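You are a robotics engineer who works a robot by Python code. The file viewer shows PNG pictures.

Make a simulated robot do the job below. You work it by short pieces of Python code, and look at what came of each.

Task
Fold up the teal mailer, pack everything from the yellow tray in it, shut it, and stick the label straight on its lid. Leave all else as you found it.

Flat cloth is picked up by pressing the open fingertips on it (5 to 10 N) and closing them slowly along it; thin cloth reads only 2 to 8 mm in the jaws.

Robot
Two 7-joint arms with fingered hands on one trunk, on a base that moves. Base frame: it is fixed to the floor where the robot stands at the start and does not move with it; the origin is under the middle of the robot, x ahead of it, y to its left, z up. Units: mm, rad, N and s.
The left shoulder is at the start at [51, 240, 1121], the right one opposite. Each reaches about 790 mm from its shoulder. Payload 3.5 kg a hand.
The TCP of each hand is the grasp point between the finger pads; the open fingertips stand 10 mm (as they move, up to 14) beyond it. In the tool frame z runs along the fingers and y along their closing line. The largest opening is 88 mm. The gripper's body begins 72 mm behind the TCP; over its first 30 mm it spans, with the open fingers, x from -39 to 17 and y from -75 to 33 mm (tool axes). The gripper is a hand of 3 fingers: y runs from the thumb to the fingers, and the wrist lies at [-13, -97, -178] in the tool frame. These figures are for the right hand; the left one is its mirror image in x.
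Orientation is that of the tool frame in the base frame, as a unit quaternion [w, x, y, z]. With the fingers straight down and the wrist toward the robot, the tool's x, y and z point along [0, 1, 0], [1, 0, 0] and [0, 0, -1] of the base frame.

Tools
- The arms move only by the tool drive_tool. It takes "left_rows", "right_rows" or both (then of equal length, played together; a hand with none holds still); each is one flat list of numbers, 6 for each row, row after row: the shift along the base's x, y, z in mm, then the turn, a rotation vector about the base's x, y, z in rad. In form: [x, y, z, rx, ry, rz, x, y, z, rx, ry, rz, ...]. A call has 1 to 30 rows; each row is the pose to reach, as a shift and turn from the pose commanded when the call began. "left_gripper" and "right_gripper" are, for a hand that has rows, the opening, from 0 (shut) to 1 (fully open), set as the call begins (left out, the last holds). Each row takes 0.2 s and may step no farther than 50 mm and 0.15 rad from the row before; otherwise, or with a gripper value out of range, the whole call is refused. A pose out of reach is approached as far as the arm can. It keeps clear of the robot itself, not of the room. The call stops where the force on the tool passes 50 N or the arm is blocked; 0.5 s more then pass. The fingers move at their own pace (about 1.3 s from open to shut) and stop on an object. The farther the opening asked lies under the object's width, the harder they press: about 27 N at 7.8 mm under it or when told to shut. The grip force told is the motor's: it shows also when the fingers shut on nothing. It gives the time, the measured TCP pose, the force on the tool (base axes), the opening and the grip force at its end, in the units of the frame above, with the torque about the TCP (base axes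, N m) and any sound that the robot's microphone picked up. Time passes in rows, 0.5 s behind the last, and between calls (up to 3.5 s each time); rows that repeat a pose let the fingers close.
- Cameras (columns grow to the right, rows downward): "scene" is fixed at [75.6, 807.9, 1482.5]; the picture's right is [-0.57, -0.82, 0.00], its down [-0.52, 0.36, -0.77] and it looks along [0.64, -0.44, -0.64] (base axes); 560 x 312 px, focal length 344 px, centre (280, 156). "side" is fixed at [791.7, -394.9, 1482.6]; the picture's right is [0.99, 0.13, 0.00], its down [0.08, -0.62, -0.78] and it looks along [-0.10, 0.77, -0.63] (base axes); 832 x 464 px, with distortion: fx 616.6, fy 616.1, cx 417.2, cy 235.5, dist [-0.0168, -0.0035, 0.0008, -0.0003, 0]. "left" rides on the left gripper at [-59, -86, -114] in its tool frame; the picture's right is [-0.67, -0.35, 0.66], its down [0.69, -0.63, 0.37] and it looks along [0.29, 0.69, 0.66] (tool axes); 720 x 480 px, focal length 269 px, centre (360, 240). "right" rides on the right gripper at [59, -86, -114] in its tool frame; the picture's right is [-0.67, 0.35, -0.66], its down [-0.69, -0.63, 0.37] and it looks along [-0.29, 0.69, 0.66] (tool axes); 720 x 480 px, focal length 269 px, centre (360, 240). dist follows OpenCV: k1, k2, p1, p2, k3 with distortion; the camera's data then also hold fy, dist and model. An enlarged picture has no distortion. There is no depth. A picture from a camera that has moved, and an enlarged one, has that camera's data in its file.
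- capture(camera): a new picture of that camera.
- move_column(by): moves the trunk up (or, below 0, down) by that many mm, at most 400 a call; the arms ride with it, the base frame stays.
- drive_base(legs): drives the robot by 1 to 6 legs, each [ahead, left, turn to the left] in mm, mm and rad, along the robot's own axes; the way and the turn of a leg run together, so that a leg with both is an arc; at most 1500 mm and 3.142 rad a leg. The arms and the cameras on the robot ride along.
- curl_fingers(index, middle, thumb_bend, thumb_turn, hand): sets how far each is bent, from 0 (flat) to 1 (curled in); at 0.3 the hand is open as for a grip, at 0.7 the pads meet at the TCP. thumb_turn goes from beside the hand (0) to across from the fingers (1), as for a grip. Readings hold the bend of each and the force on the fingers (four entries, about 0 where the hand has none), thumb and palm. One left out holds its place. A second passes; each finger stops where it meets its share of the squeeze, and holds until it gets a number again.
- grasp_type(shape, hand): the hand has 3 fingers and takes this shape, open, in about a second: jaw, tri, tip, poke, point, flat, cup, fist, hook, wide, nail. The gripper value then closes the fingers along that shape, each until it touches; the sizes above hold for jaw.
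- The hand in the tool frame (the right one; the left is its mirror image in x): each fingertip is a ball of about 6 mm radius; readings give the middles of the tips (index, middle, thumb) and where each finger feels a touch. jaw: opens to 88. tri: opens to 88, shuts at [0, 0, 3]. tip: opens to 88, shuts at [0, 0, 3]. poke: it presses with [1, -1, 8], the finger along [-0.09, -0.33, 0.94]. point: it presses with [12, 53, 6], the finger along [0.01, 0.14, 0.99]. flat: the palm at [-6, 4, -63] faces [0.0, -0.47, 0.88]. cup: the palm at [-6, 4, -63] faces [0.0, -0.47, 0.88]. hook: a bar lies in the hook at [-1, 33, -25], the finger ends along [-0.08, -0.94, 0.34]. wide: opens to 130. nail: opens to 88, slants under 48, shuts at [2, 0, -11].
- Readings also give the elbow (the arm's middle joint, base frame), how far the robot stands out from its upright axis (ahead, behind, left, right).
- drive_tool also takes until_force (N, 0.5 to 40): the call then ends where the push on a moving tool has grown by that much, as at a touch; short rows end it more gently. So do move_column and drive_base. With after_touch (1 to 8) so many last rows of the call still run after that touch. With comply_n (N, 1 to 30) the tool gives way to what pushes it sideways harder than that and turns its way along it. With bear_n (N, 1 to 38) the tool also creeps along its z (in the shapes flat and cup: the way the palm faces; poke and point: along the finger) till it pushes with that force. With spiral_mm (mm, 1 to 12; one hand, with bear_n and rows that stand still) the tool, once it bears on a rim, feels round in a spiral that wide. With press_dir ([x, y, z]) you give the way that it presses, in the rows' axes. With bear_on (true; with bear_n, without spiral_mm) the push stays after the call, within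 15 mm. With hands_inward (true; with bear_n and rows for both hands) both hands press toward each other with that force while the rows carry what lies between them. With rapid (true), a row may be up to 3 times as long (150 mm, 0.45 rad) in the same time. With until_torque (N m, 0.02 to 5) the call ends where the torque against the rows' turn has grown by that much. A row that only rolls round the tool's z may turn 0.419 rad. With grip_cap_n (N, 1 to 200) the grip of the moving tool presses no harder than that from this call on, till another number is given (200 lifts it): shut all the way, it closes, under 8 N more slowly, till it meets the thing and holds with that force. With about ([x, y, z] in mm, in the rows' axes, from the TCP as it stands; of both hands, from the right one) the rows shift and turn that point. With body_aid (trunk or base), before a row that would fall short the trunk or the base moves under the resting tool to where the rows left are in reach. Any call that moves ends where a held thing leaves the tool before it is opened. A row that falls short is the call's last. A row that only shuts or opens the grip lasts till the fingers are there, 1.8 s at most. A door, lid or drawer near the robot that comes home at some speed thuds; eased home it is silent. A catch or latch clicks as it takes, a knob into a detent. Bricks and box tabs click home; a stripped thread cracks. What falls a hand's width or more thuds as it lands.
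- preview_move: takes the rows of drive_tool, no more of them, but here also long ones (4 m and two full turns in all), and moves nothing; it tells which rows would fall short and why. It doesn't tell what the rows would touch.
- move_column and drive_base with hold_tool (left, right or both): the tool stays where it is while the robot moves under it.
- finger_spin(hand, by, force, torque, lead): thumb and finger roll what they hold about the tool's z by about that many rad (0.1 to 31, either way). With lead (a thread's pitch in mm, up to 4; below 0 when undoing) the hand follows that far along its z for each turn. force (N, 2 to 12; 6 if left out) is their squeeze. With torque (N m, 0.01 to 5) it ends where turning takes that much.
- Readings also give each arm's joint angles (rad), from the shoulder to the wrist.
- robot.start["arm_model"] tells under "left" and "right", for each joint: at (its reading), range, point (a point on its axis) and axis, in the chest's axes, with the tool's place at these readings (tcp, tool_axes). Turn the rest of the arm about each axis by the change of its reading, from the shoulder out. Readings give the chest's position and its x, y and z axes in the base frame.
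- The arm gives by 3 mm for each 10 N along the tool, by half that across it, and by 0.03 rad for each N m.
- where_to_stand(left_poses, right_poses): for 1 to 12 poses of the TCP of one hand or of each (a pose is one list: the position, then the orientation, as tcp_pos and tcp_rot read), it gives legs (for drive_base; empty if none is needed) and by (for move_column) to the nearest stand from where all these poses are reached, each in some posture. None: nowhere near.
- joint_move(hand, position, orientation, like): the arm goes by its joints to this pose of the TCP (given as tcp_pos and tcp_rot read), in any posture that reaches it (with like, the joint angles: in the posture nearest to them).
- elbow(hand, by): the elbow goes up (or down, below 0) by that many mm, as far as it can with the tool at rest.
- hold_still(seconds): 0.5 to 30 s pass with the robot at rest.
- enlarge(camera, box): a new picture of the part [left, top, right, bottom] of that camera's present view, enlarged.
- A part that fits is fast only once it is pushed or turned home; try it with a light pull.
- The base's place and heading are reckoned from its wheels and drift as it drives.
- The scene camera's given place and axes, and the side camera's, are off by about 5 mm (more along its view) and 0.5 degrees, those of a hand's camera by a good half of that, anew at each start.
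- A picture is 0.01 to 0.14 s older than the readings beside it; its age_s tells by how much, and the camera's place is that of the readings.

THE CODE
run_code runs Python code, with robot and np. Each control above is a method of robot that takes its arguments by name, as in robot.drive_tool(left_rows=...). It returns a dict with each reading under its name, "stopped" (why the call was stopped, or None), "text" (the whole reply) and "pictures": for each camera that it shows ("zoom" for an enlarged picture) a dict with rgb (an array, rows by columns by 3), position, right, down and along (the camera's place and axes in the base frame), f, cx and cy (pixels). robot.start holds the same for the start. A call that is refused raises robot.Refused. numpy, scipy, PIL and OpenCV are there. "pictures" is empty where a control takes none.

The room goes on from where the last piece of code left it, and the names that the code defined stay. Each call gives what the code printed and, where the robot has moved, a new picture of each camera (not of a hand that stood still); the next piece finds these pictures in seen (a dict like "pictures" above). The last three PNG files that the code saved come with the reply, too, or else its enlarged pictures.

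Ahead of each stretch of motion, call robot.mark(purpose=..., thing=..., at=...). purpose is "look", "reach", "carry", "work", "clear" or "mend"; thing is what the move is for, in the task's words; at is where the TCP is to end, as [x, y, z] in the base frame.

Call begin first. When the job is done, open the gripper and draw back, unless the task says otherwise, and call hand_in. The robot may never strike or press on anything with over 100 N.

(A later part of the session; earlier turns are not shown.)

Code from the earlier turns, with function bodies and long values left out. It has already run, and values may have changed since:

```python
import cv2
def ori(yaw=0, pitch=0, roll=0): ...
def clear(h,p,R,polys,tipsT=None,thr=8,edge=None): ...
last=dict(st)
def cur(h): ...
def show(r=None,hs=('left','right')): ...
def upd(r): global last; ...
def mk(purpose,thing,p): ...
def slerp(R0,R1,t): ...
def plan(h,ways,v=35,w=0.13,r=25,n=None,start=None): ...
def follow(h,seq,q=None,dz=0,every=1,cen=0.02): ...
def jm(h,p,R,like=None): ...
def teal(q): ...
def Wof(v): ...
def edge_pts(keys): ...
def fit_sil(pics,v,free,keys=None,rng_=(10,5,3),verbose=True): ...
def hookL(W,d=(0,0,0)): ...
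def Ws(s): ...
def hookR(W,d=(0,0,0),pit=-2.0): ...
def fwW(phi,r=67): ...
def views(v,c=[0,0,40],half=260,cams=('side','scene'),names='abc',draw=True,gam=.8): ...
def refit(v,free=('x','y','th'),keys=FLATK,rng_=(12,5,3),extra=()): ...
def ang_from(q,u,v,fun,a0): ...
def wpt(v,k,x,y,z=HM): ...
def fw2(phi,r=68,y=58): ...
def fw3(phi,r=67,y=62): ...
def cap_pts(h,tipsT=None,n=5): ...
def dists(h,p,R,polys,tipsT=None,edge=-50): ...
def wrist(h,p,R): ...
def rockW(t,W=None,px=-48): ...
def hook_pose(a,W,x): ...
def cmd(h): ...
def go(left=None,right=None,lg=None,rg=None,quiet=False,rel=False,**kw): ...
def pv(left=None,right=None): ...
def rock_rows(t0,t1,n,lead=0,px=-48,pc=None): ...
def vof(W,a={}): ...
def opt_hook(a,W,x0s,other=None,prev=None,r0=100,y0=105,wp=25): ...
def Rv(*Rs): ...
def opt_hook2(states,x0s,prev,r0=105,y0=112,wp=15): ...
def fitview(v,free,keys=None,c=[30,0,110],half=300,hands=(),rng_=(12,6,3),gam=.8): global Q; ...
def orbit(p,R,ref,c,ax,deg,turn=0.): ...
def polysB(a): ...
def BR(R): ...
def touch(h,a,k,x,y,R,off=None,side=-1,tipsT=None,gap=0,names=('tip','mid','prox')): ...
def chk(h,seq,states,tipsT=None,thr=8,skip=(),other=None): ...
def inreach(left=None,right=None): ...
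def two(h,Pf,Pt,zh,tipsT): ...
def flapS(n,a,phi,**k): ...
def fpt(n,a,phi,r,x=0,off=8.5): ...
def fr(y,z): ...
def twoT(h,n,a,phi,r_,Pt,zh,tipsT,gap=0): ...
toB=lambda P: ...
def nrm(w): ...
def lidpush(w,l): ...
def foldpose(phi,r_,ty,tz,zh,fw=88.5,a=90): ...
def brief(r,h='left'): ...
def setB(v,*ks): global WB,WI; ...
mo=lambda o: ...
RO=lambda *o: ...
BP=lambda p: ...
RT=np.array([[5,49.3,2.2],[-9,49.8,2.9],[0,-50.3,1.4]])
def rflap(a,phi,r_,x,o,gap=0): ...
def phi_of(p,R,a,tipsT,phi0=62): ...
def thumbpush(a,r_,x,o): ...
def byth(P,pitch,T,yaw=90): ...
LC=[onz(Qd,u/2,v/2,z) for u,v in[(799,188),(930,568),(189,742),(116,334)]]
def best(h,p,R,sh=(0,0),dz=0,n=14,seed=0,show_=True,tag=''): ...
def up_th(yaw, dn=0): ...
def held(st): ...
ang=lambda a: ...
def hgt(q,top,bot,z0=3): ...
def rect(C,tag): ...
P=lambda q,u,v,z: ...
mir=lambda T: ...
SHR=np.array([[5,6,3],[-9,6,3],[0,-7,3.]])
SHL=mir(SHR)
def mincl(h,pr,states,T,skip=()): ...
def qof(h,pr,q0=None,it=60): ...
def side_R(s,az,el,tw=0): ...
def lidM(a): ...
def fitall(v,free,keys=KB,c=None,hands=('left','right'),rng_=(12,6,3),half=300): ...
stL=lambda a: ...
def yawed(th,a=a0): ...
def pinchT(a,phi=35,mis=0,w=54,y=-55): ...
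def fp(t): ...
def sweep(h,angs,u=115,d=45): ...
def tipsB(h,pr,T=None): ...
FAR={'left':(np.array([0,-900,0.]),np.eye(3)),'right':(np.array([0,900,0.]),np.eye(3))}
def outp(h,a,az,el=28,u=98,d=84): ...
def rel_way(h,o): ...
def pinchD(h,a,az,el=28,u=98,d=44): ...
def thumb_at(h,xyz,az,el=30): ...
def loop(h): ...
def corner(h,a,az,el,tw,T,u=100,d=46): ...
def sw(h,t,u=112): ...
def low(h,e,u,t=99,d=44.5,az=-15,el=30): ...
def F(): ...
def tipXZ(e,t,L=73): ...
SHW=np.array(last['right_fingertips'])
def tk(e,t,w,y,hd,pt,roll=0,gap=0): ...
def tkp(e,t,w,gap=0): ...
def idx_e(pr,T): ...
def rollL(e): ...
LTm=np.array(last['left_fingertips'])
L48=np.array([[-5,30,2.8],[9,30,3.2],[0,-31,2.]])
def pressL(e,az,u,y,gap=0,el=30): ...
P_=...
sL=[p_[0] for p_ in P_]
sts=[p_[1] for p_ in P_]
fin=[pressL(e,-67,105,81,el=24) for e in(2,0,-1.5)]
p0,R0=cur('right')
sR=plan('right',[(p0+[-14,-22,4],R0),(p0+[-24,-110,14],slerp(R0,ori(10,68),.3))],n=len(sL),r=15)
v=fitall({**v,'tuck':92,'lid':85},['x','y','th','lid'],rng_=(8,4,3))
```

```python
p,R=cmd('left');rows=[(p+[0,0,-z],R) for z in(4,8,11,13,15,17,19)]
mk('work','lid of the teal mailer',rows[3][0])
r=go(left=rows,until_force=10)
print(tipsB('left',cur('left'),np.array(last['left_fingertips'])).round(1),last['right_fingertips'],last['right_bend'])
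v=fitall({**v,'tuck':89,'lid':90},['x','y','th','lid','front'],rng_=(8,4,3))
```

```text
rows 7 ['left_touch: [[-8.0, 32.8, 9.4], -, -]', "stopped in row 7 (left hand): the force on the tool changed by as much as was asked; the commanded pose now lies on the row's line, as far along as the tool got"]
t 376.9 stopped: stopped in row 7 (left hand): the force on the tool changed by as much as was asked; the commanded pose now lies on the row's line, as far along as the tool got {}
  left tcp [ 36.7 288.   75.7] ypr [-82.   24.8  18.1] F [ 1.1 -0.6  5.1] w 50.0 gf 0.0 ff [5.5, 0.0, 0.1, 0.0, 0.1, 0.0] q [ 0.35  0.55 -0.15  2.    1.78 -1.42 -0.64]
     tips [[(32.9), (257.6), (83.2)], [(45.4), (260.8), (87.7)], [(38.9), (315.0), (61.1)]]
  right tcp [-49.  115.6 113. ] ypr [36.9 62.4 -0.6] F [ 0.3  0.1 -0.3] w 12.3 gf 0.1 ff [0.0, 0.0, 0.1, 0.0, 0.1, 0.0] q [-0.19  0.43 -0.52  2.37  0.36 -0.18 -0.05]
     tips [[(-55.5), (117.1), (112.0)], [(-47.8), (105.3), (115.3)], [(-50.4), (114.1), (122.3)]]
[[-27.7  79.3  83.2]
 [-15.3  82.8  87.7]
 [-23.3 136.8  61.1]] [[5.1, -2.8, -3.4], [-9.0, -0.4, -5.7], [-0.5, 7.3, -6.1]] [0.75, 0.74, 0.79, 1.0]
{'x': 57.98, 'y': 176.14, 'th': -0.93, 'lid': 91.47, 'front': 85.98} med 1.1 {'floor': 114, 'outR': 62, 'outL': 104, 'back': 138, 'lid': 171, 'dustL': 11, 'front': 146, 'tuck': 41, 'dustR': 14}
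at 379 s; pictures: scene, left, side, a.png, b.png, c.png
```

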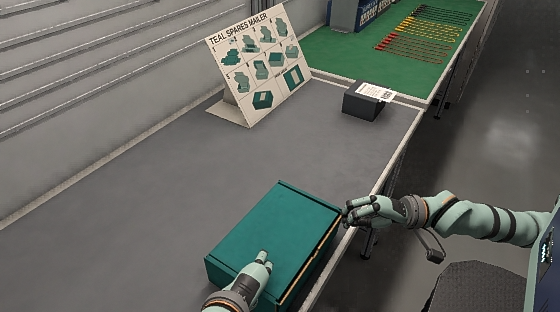

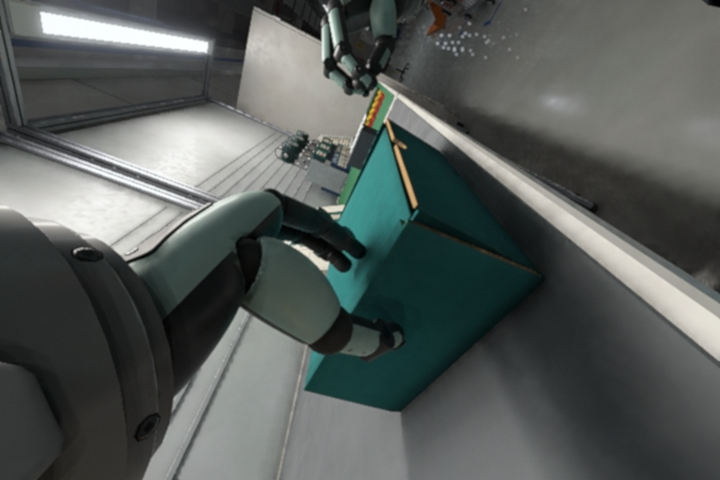

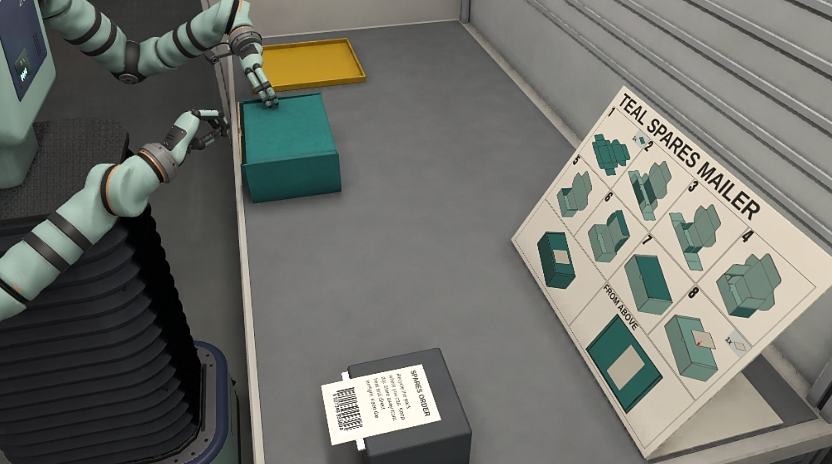

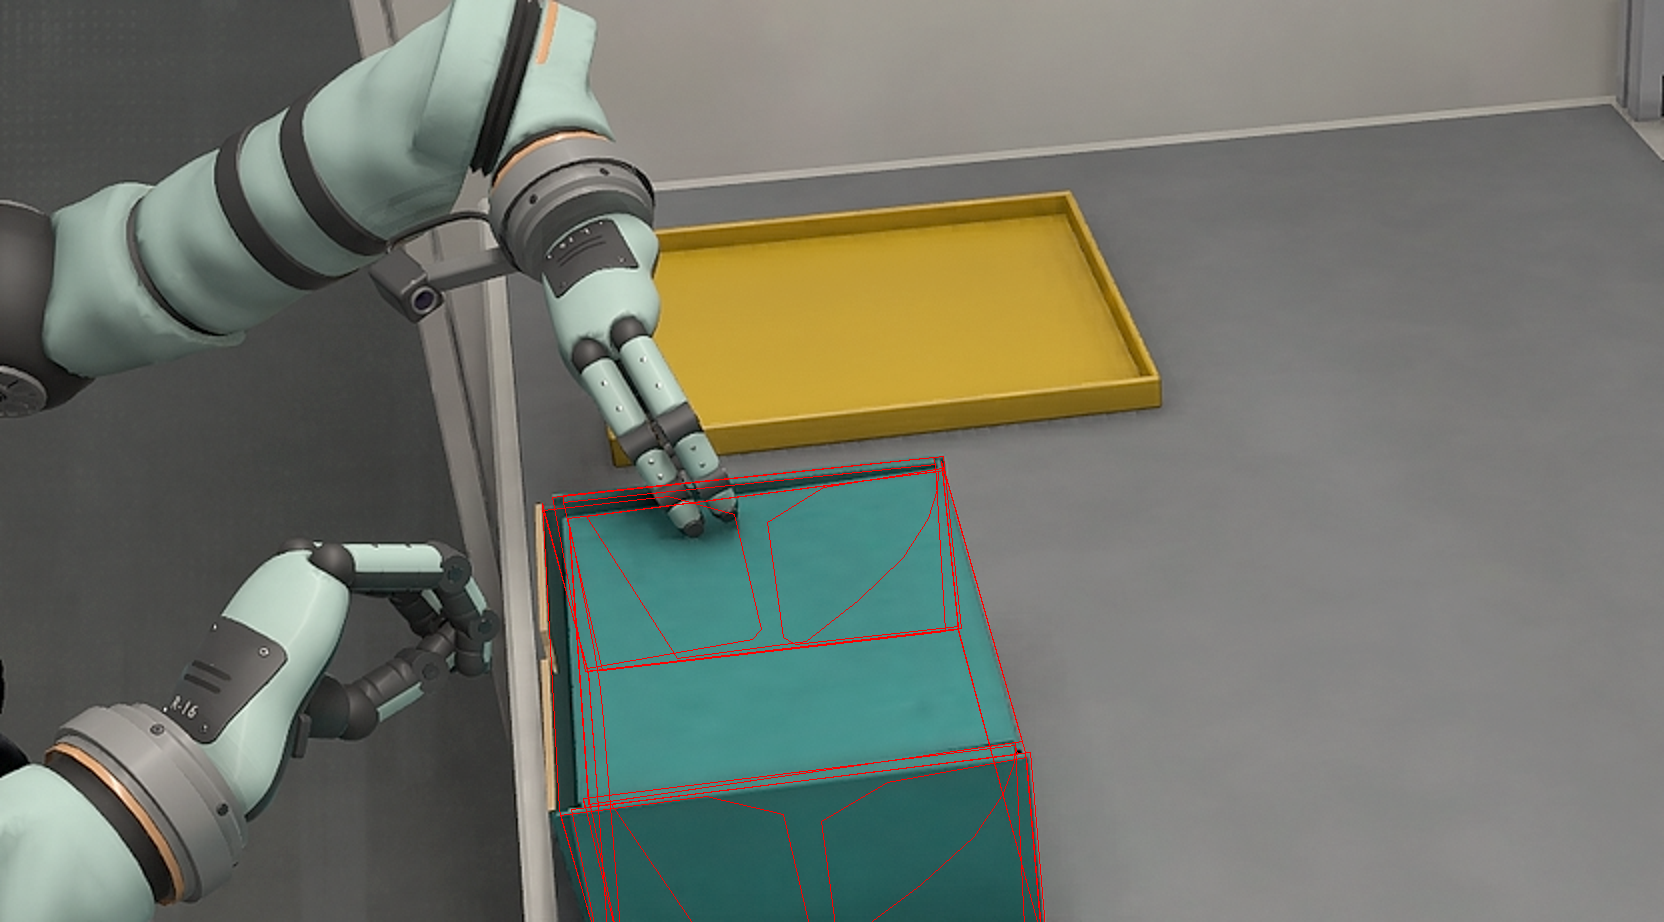

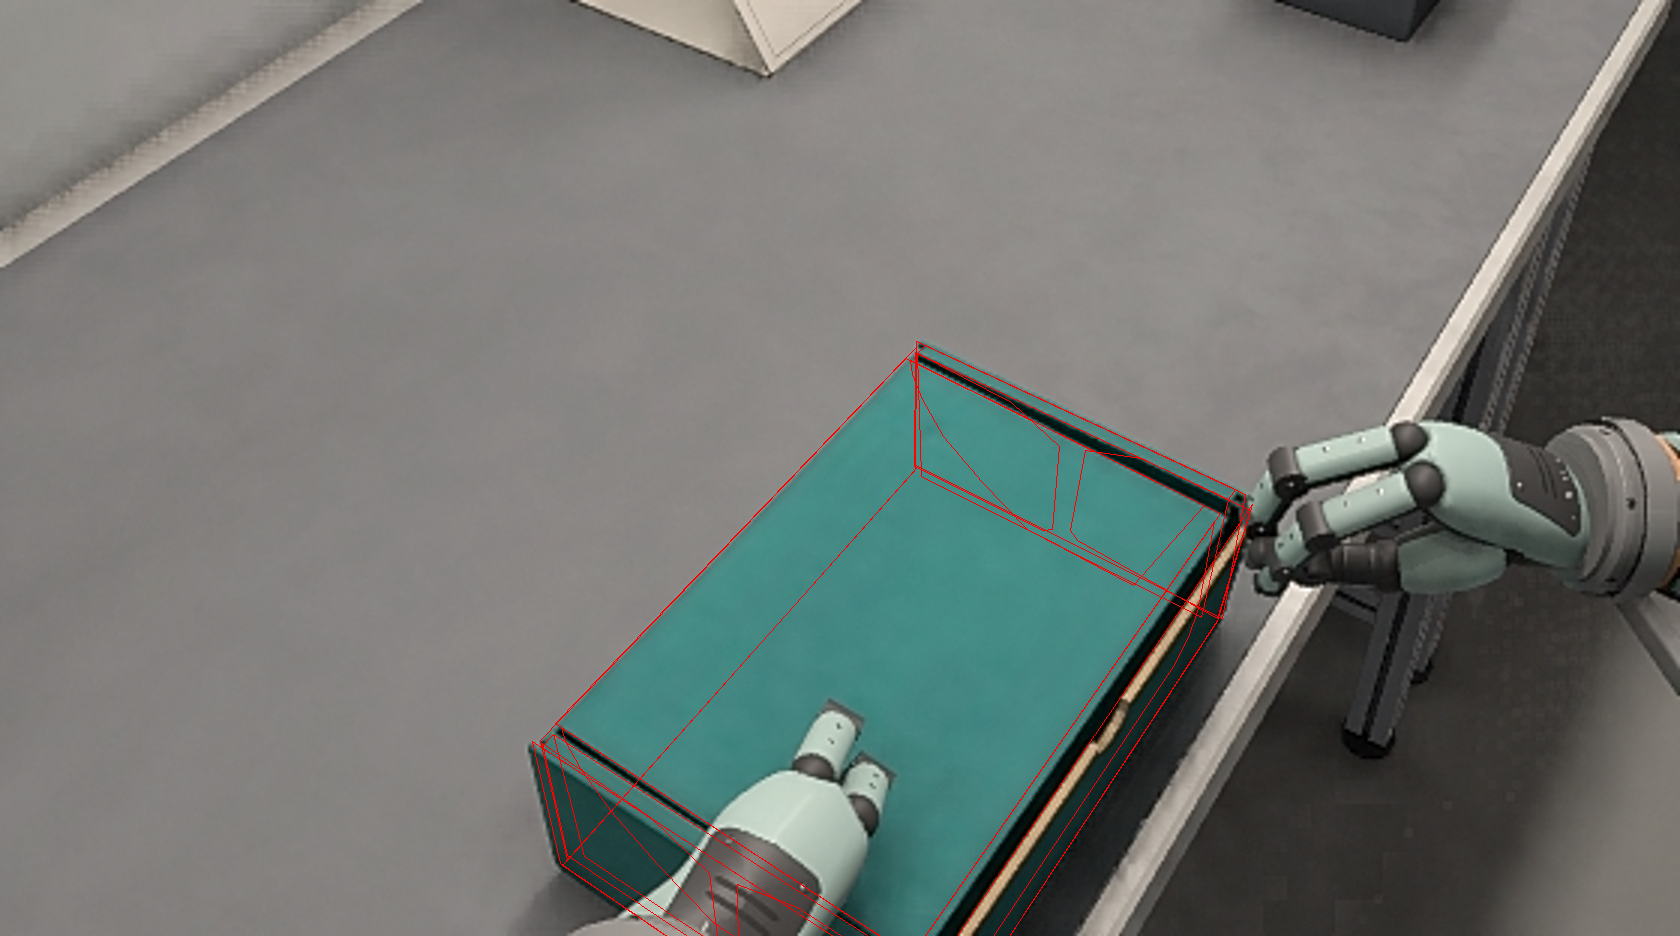

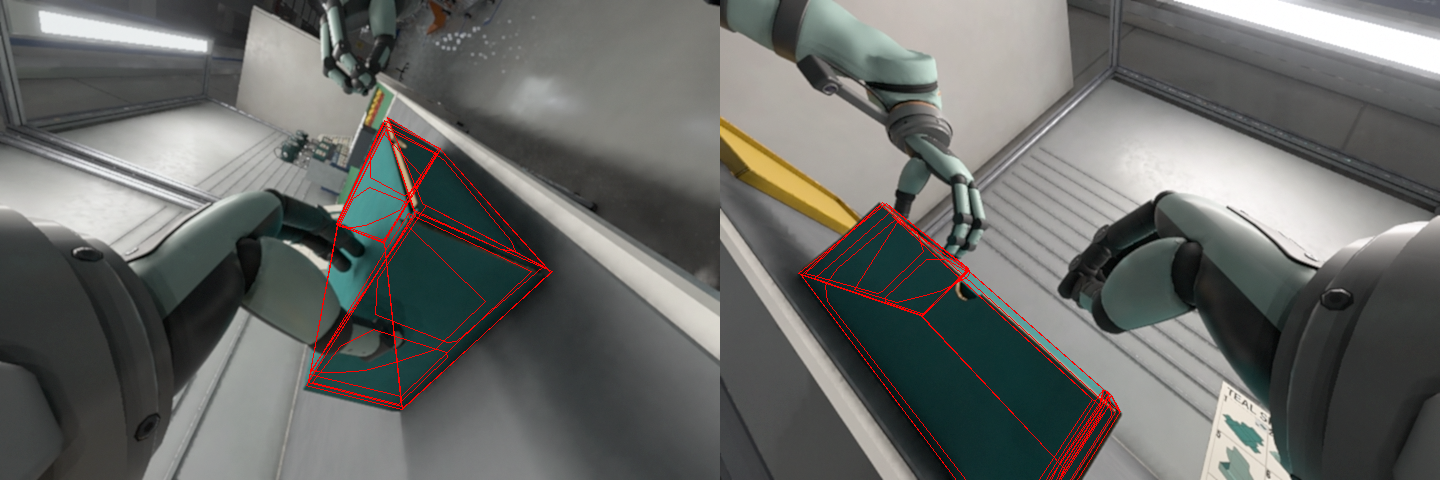

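```python
p,R=cur('left')
sL=[(p+[0,1,6],R),(p+[0,3,22],R),(p+[2,6,45],R),(p+[4,8,62],R)]
mk('clear','lid of the teal mailer',sL[-1][0])
r=go(left=sL,rel=True,quiet=True)
mk('mend','right hand',cur('right')[0])
r=upd(robot.grasp_type(shape='jaw',hand='right'));show(r)
print(last['right_fingertips'],last['right_bend'],last['right_shape'])
v=fitall(v,['x','y','th','lid','front','back'],rng_=(8,4,3))
```

```text
rows 4 []
t 382.6 stopped: None {}
  left tcp [ 40.1 295.8 136.6] ypr [-81.8  24.3  18.3] F [-1.3 -0.4 -0.2] w 48.2 gf 0.1 ff [0.0, 0.0, 0.0, 0.0, 0.0, 0.0] q [ 0.46  0.66 -0.13  2.06  1.87 -1.46 -0.47]
     tips [[(36.3), (267.3), (144.3)], [(48.9), (268.6), (148.4)], [(42.1), (323.0), (122.2)]]
  right tcp [-48.6 115.8 113.1] ypr [36.9 62.4 -0.6] F [0.3 0.6 0.3] w 78.5 gf 0.0 ff [0.1, 0.0, 0.0, 0.1, 0.1, 0.0] q [-0.19  0.43 -0.52  2.37  0.36 -0.18 -0.05]
     tips [[(-34.8), (136.0), (151.7)], [(-22.8), (122.0), (151.4)], [(-60.2), (104.3), (75.2)]]
[[7.5, 45.0, 2.6], [-10.9, 45.1, 3.9], [-1.8, -41.1, 3.2]] [0.34, 0.35, 0.34, 1.0] jaw
{'x': 59.98, 'y': 175.97, 'th': -1.11, 'lid': 90.25, 'front': 84.31, 'back': 92.21} med 1.15 {'floor': 63, 'outR': 76, 'outL': 97, 'back': 159, 'lid': 211, 'dustL': 5, 'front': 152, 'tuck': 51, 'dustR': 8}
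at 383 s; pictures: scene, right, left, side, a.png, b.png, c.png
```

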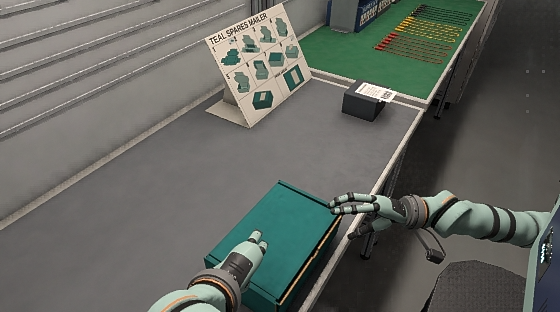

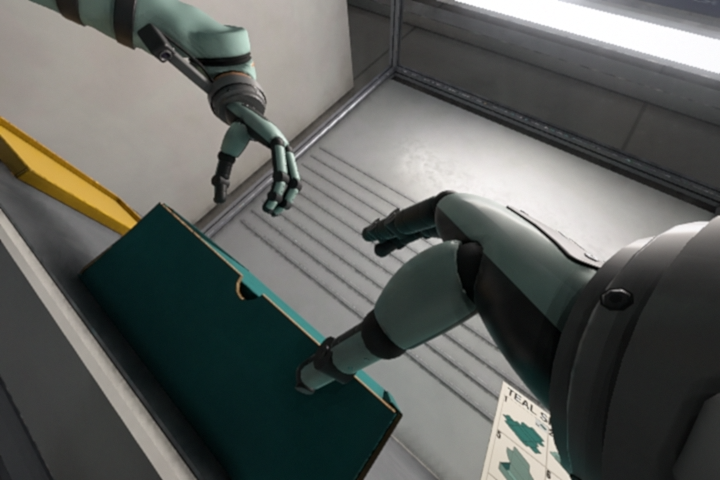

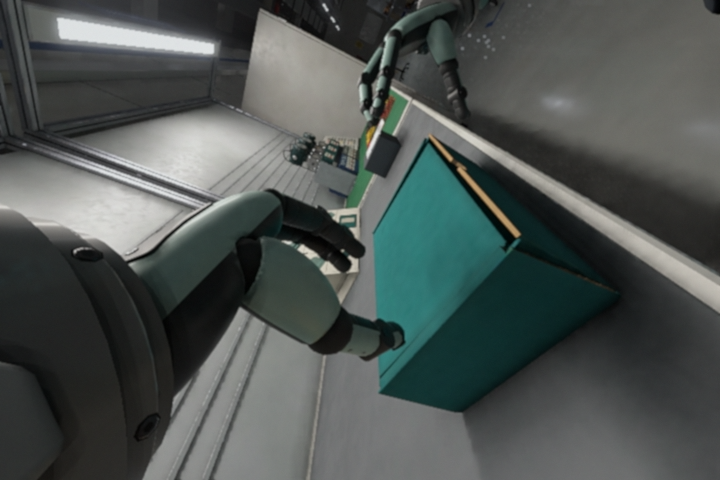

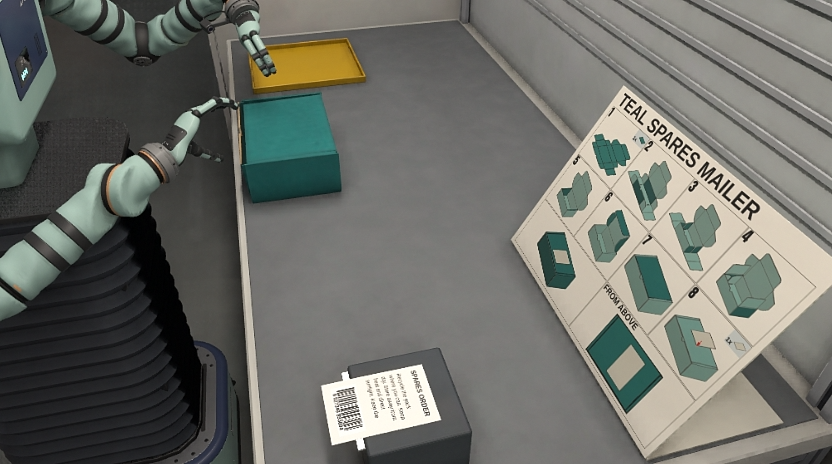

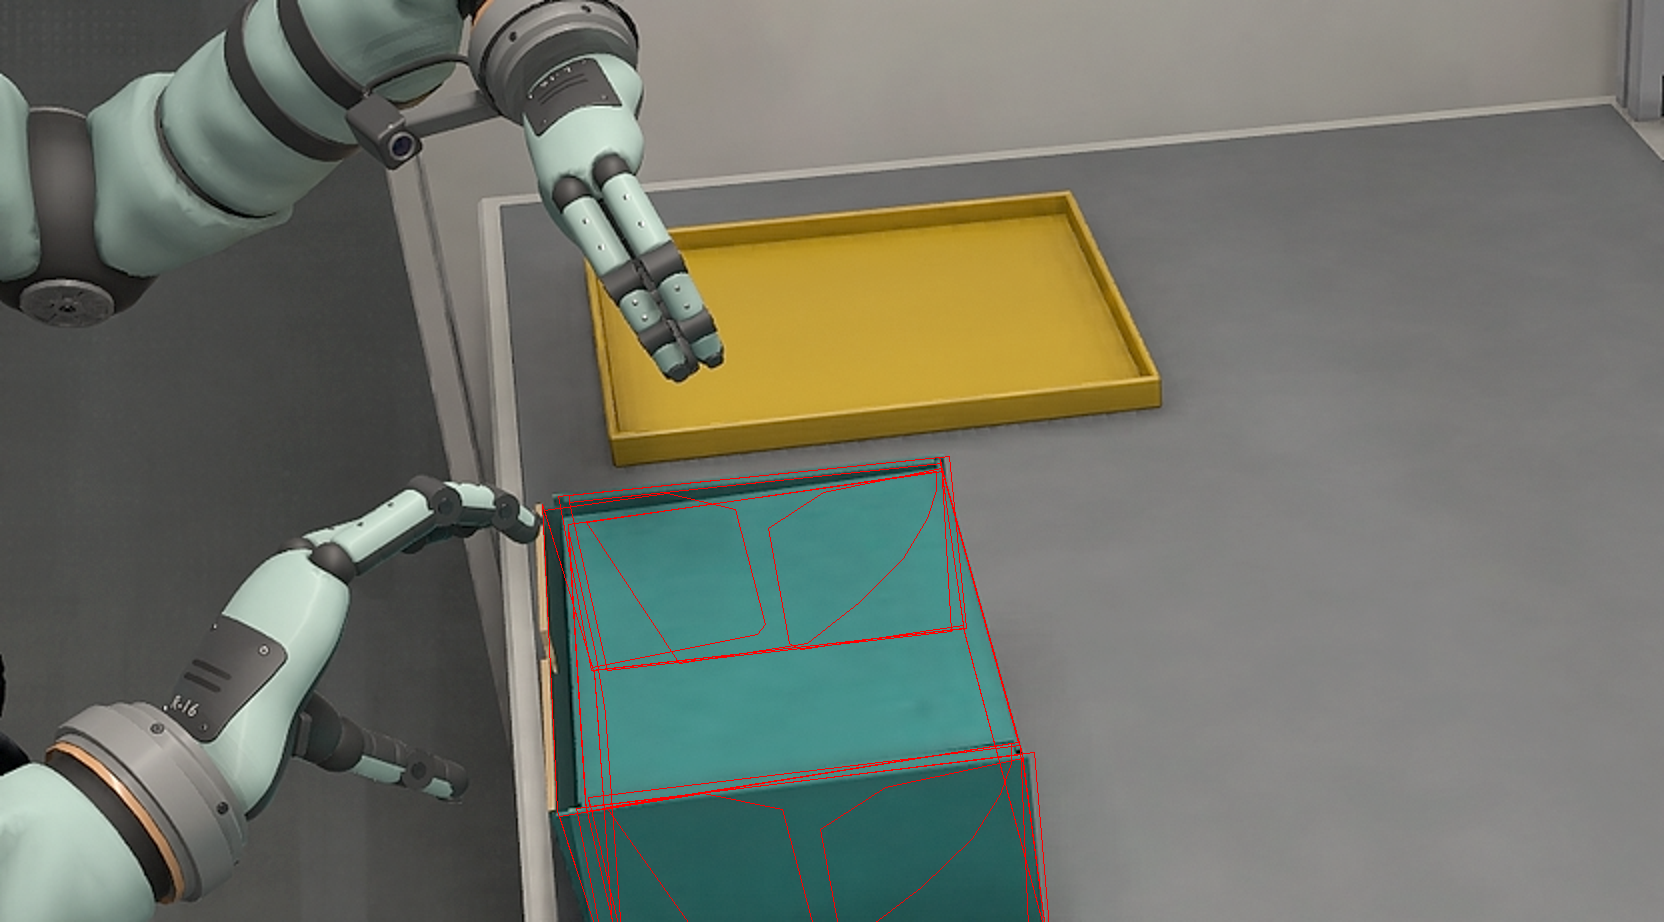

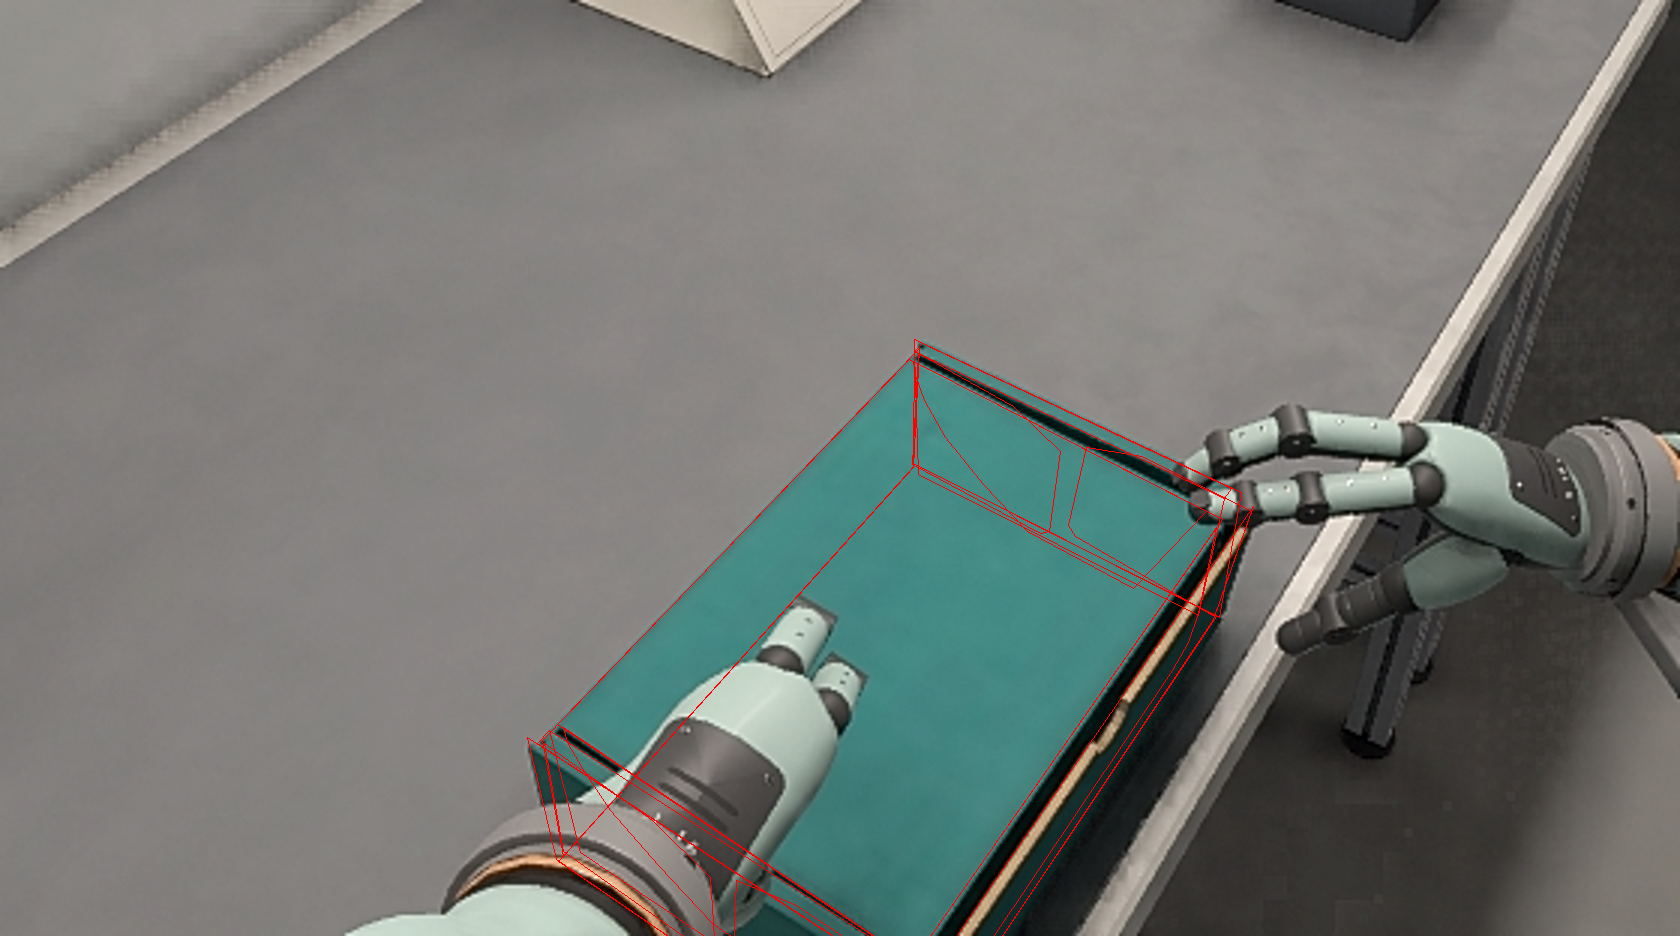

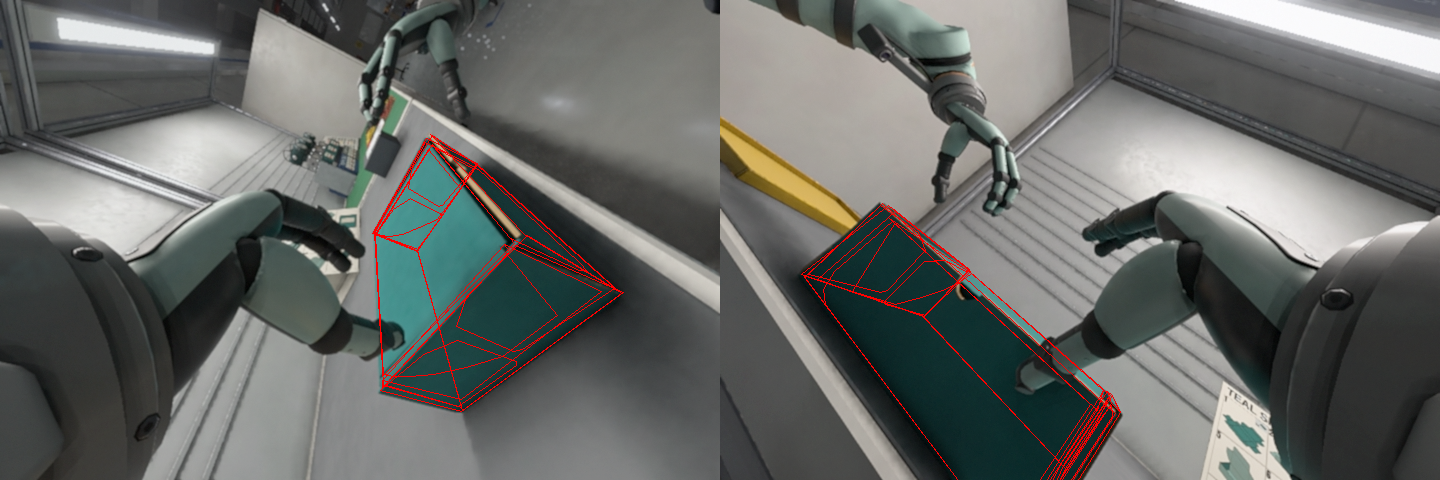

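```python
print(LC)
from PIL import Image
z1=robot.enlarge(camera='side',box=[570,270,760,430])['pictures']['zoom'];Image.fromarray(z1['rgb']).resize((1520,1280),Image.LANCZOS).save('a.png')
z2=robot.enlarge(camera='side',box=[305,335,485,464])['pictures']['zoom'];Image.fromarray(z2['rgb']).resize((1440,1032),Image.LANCZOS).save('b.png')
z3=robot.enlarge(camera='scene',box=[330,70,410,130])['pictures']['zoom'];Image.fromarray(z3['rgb']).resize((1200,900),Image.LANCZOS).save('c.png')
```

```text
[array([ 150.8927, -419.1454,   75.3399]), array([ 150.7386, -495.7941,   75.3399]), array([  36.1343, -496.4599,   75.3399]), array([  36.1633, -419.8539,   75.3399])]
at 383 s; pictures: a.png, b.png, c.png
```

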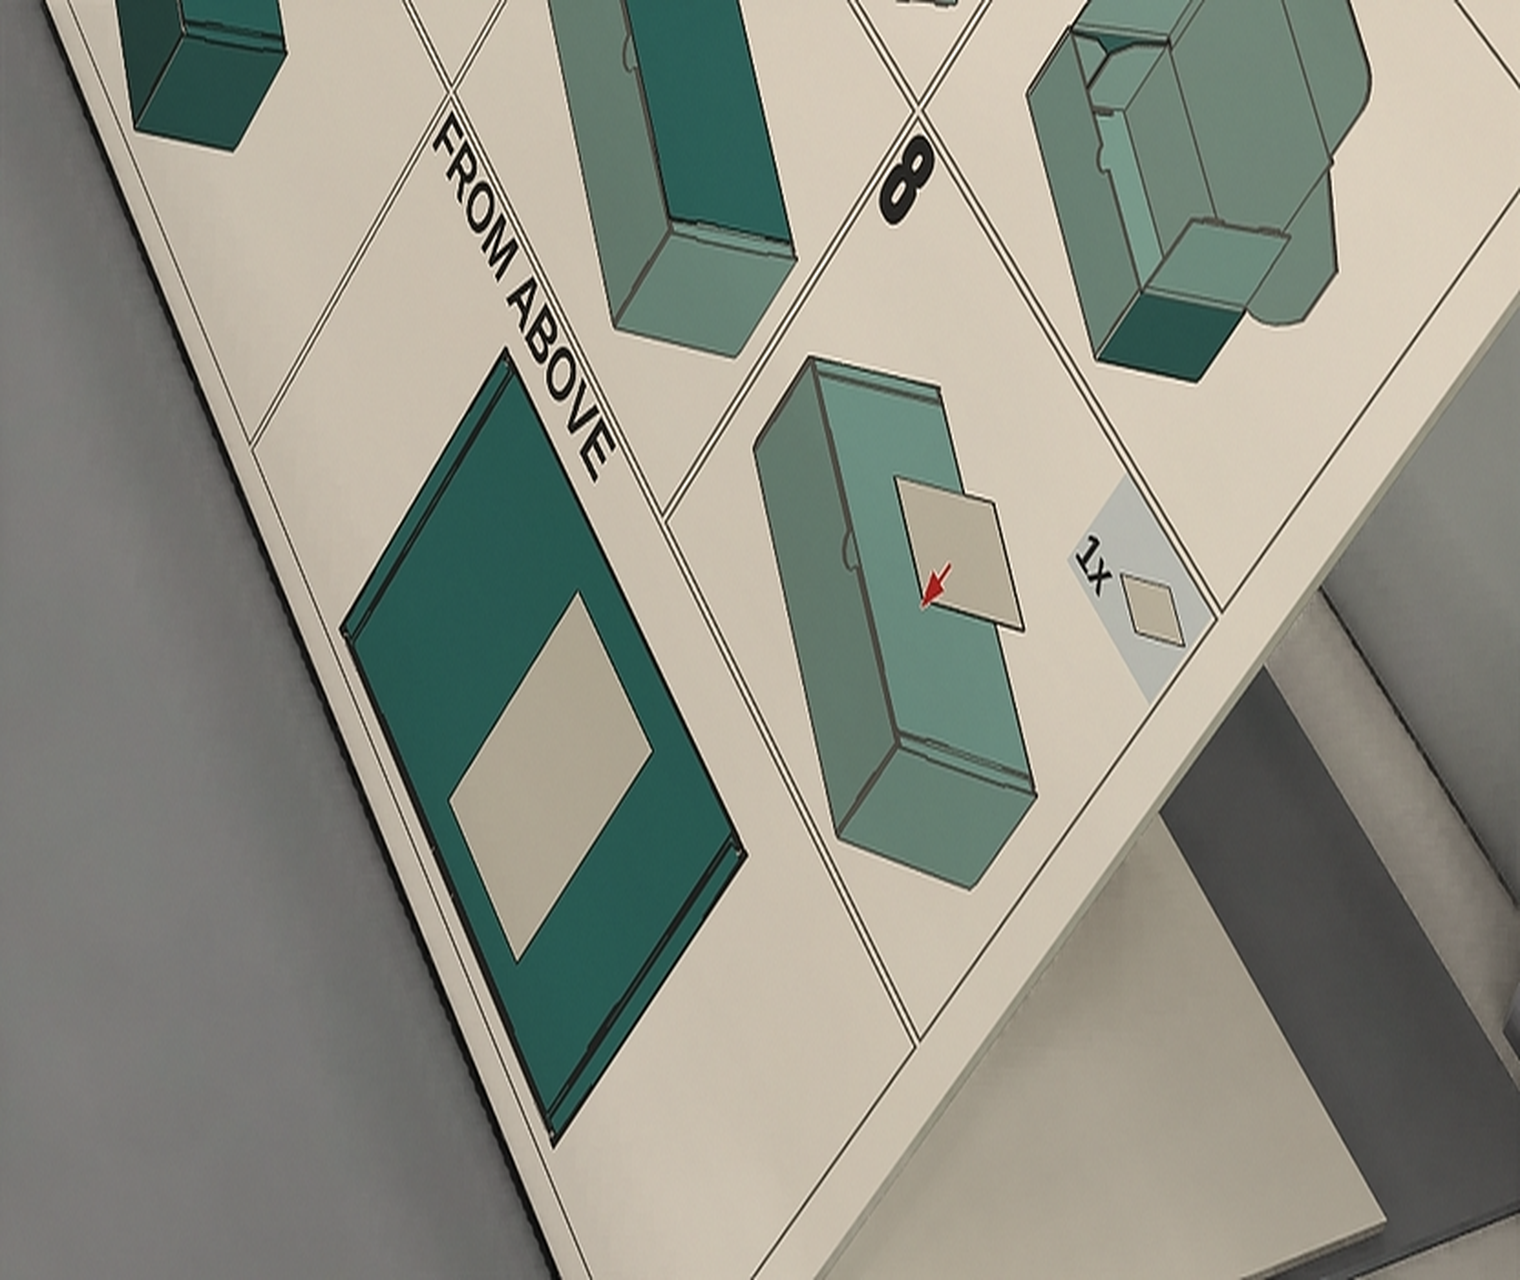

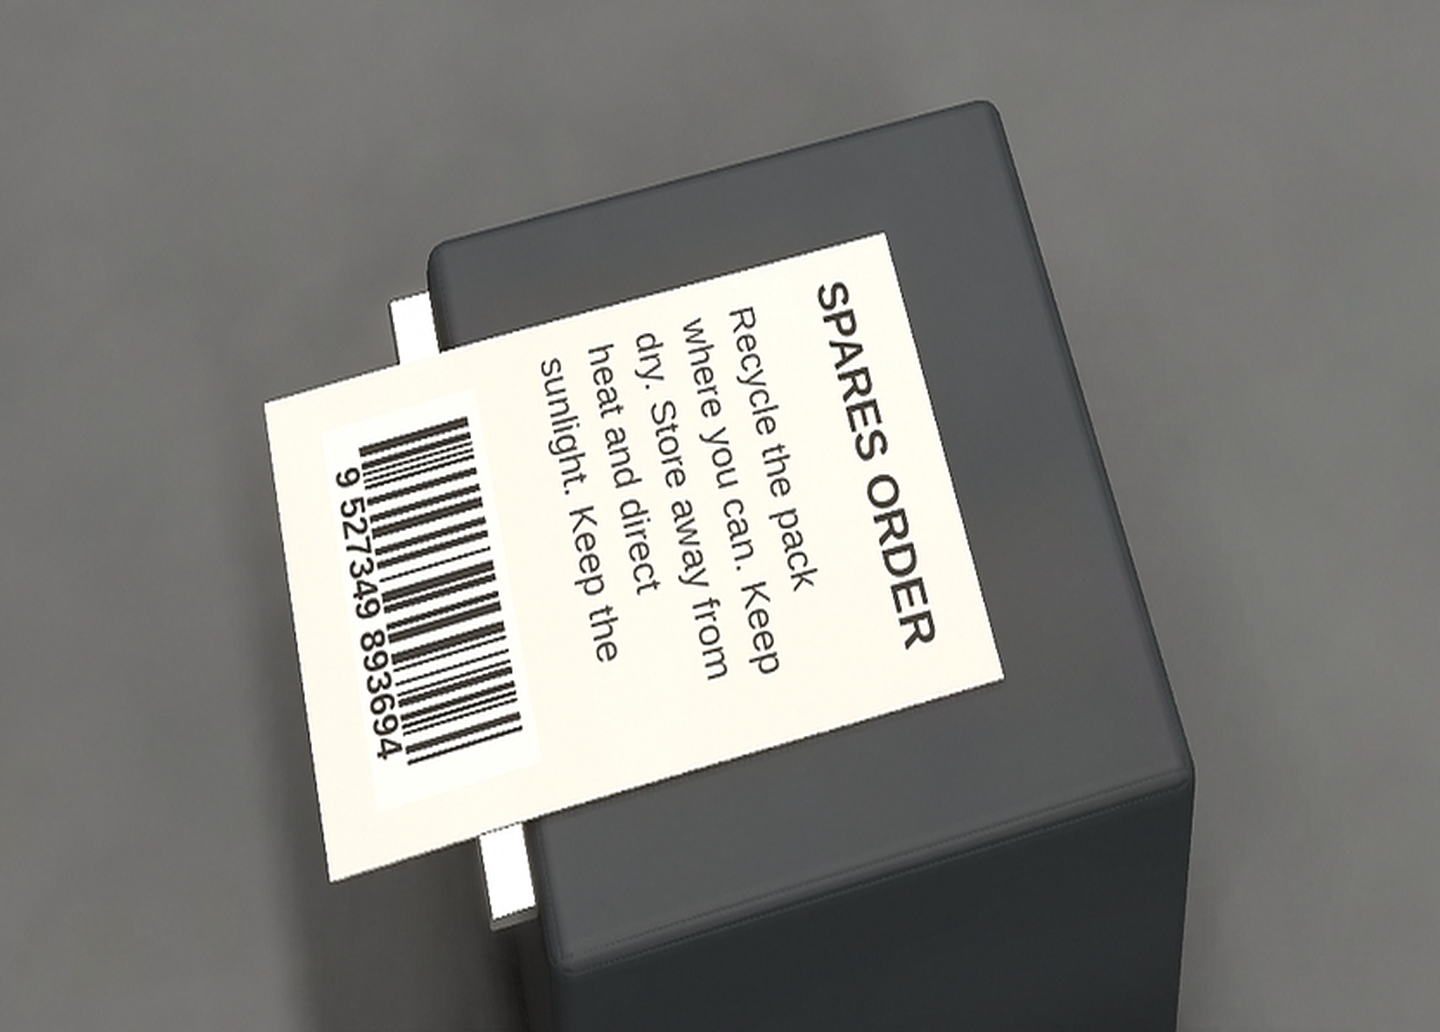

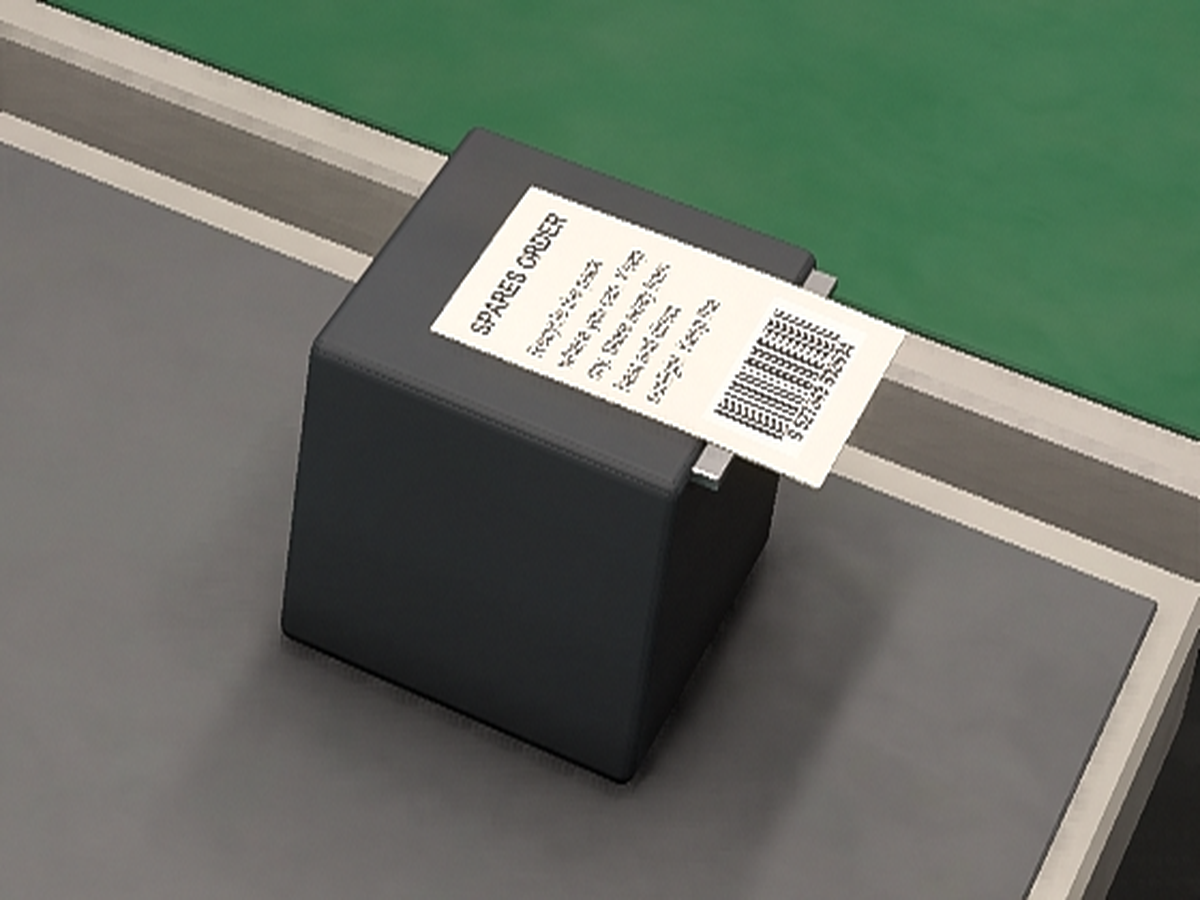

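```python
H_=cv2.getPerspectiveTransform(np.float32([(506,348),(747,854),(554,1145),(341,630)]),np.float32([(78.4,121.7),(78.4,-121.7),(-78.4,-121.7),(-78.4,121.7)]))
Lc=cv2.perspectiveTransform(np.float32([[(579,593),(653,751),(517,963),(448,800)]]),H_)[0];print(Lc.round(1),Lc.mean(0))
print(SHR,SHL)
```

```text
[[ 57.2  16.8]
 [ 57.3 -57.9]
 [-57.9 -57.8]
 [-58.1  18.5]] [ -0.3833 -20.1239]
[[ 5.  6.  3.]
 [-9.  6.  3.]
 [ 0. -7.  3.]] [[-5.  6.  3.]
 [ 9.  6.  3.]
 [-0. -7.  3.]]
at 383 s; pictures: none, as the robot has not moved
```

```python
v.update(x=58.3,y=176.2,th=-1.0,lid=91.4,back=90,front=85.5,tuck=89);setB(v,'lid','back','front','tuck')
R34=np.array([[5,23,2.9],[-9,23,3.2],[0,-24,2.]])
def tabclear(h,pr,T):
    return dict(list(clear(h,*pr,{'disp':np.array([[69,-399,73.],[177,-399,73],[177,-517,73],[69,-517,73]]),'lip':np.array([[60.6,-410,73.],[69,-410,73],[69,-506,73],[60.6,-506,73]])},T,25,edge=-49).items())[:4])
for hd in(0,8):
  for pt in(80,84):
    G=(np.array([45,-457,75.3]),ori(hd,pt));print(hd,pt,tabclear('right',G,R34),tabclear('right',G,SHR));follow('right',[G],q=[.3,.6,0,1.2,0,0,0])
hd=4
G=(np.array([45,-457,75.3]),ori(hd,82));PRE=(G[0]+[-34,0,1],G[1])
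p0,R0=cur('right')
sR=plan('right',[(np.array([-52,10,112.]),slerp(R0,G[1],.3)),(np.array([-25,-400,84.]),G[1]),PRE],v=46,r=60)
print(len(sR));chk('right',sR[:4],[{}]*4,RT,25)
print([tabclear('right',s,R34) for s in sR[-5:]])
follow('right',sR+[G],every=3)
place=(BP([-47,-20,108]),BR(ori(hd,75)))
back=plan('right',[(G[0]+[-20,0,50],ori(hd,88)),(np.array([-10,100,150.]),BR(ori(hd,85))),place],v=46,start=G)
chk('right',[place],[{}],SHR,25)
follow('right',back,every=4)
print(inreach(None,sR+[G]+back[::2]+[place]))
```

```text
0 80 {'lip:tip1': 18.2, 'lip:tip0': 18.4, 'table:flange': 19.3, 'lip:ttip': 19.5} {'lip:ttip': 6.2, 'lip:tip1': 6.3, 'lip:tip0': 6.3, 'disp:tip0': 13.8}
   0 [0.06 0.91 0.04 0.89 0.08 1.23 0.29] m 0.86 err 0 elb [-347. -306.  137.]
0 84 {'table:flange': 11.0, 'table:cam': 18.2, 'lip:ttip': 18.5, 'lip:tip1': 19.2} {'lip:ttip': 5.6, 'lip:tip1': 6.8, 'lip:tip0': 6.8, 'table:flange': 11.0}
   0 [0.12 0.88 0.04 0.8  0.02 1.35 0.26] m 0.76 err 0 elb [-331. -299.  130.]
8 80 {'table:flange': 17.4, 'lip:tip1': 17.9, 'lip:tip0': 18.6, 'lip:ttip': 19.4} {'lip:tip1': 5.3, 'lip:ttip': 6.2, 'lip:tip0': 6.9, 'disp:tip1': 12.7}
   0 [ 0.19  0.97 -0.13  0.66 -0.02  1.49  0.35] m 0.62 err 0 elb [-313. -312.  152.]
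8 84 {'table:flange': 9.0, 'lip:ttip': 18.5, 'lip:tip1': 18.8, 'lip:tip0': 19.6} {'lip:ttip': 5.7, 'lip:tip1': 5.8, 'lip:tip0': 7.4, 'table:flange': 9.0}
   0 [ 0.28  0.93 -0.13  0.51 -0.1   1.64  0.3 ] m 0.48 err 0 elb [-291. -303.  146.]
13
0 [-50.  71. 113.] [32.7 64.9 -1.1] {} 
1 [-51.  26. 112.] [28.7 67.3 -1.5] {} 
2 [-50. -19. 110.] [25.5 69.2 -1.7] {} 
3 [-47. -64. 107.] [22.9 70.8 -1.7] {} 
[{}, {}, {}, {}, {}]
   0 [-0.27  0.49 -0.43  2.37  0.34 -0.03 -0.07] m 0.15 err 0 elb [-457. -197.   62.]
   3 [-0.43  0.69 -0.18  2.25  0.37  0.41 -0.1 ] m 0.26 err 0 elb [-494. -250.  113.]
   6 [-0.48  0.84 -0.01  1.98  0.37  0.79 -0.04] m 0.54 err 0 elb [-493. -285.  149.]
   9 [-0.39  0.88  0.09  1.58  0.27  1.07  0.09] m 0.76 err 0 elb [-466. -298.  150.]
   12 [0.   0.94 0.02 0.87 0.05 1.4  0.29] m 0.84 err 0 elb [-362. -312.  143.]
   13 [ 0.15  0.92 -0.03  0.74 -0.    1.41  0.31] m 0.7 err 0 elb [-324. -306.  141.]
0 [ 11. 157. 108.] [ 3. 75.  0.] {'front:thumb': 10.0, 'lid:thumb': 13.4, 'tuck:thumb': 13.8, 'lid:ttip': 14.2, 'front:thenar': 15.2} 
   0 [ 0.02  0.99 -0.01  0.95  0.17  1.38  0.24] m 0.91 err 0 elb [-357. -319.  153.]
   4 [-0.27  0.7   0.14  1.76  0.32  0.85 -0.01] m 0.75 err 0 elb [-446. -262.  102.]
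   8 [-0.3   0.33 -0.1   2.13  0.35  0.54 -0.37] m 0.38 err 0 elb [-465. -160.   50.]
   12 [-0.21  0.11 -0.6   2.12  0.62  0.61 -1.19] m 0.39 err 0 elb [-440.  -83.   28.]
   14 [-0.05  0.04 -0.79  1.94  0.98  0.78 -1.68] m 0.44 err 0 elb [-393.  -60.   21.]
preview 23 ['every row is in reach']
True
at 383 s; pictures: scene, side
```

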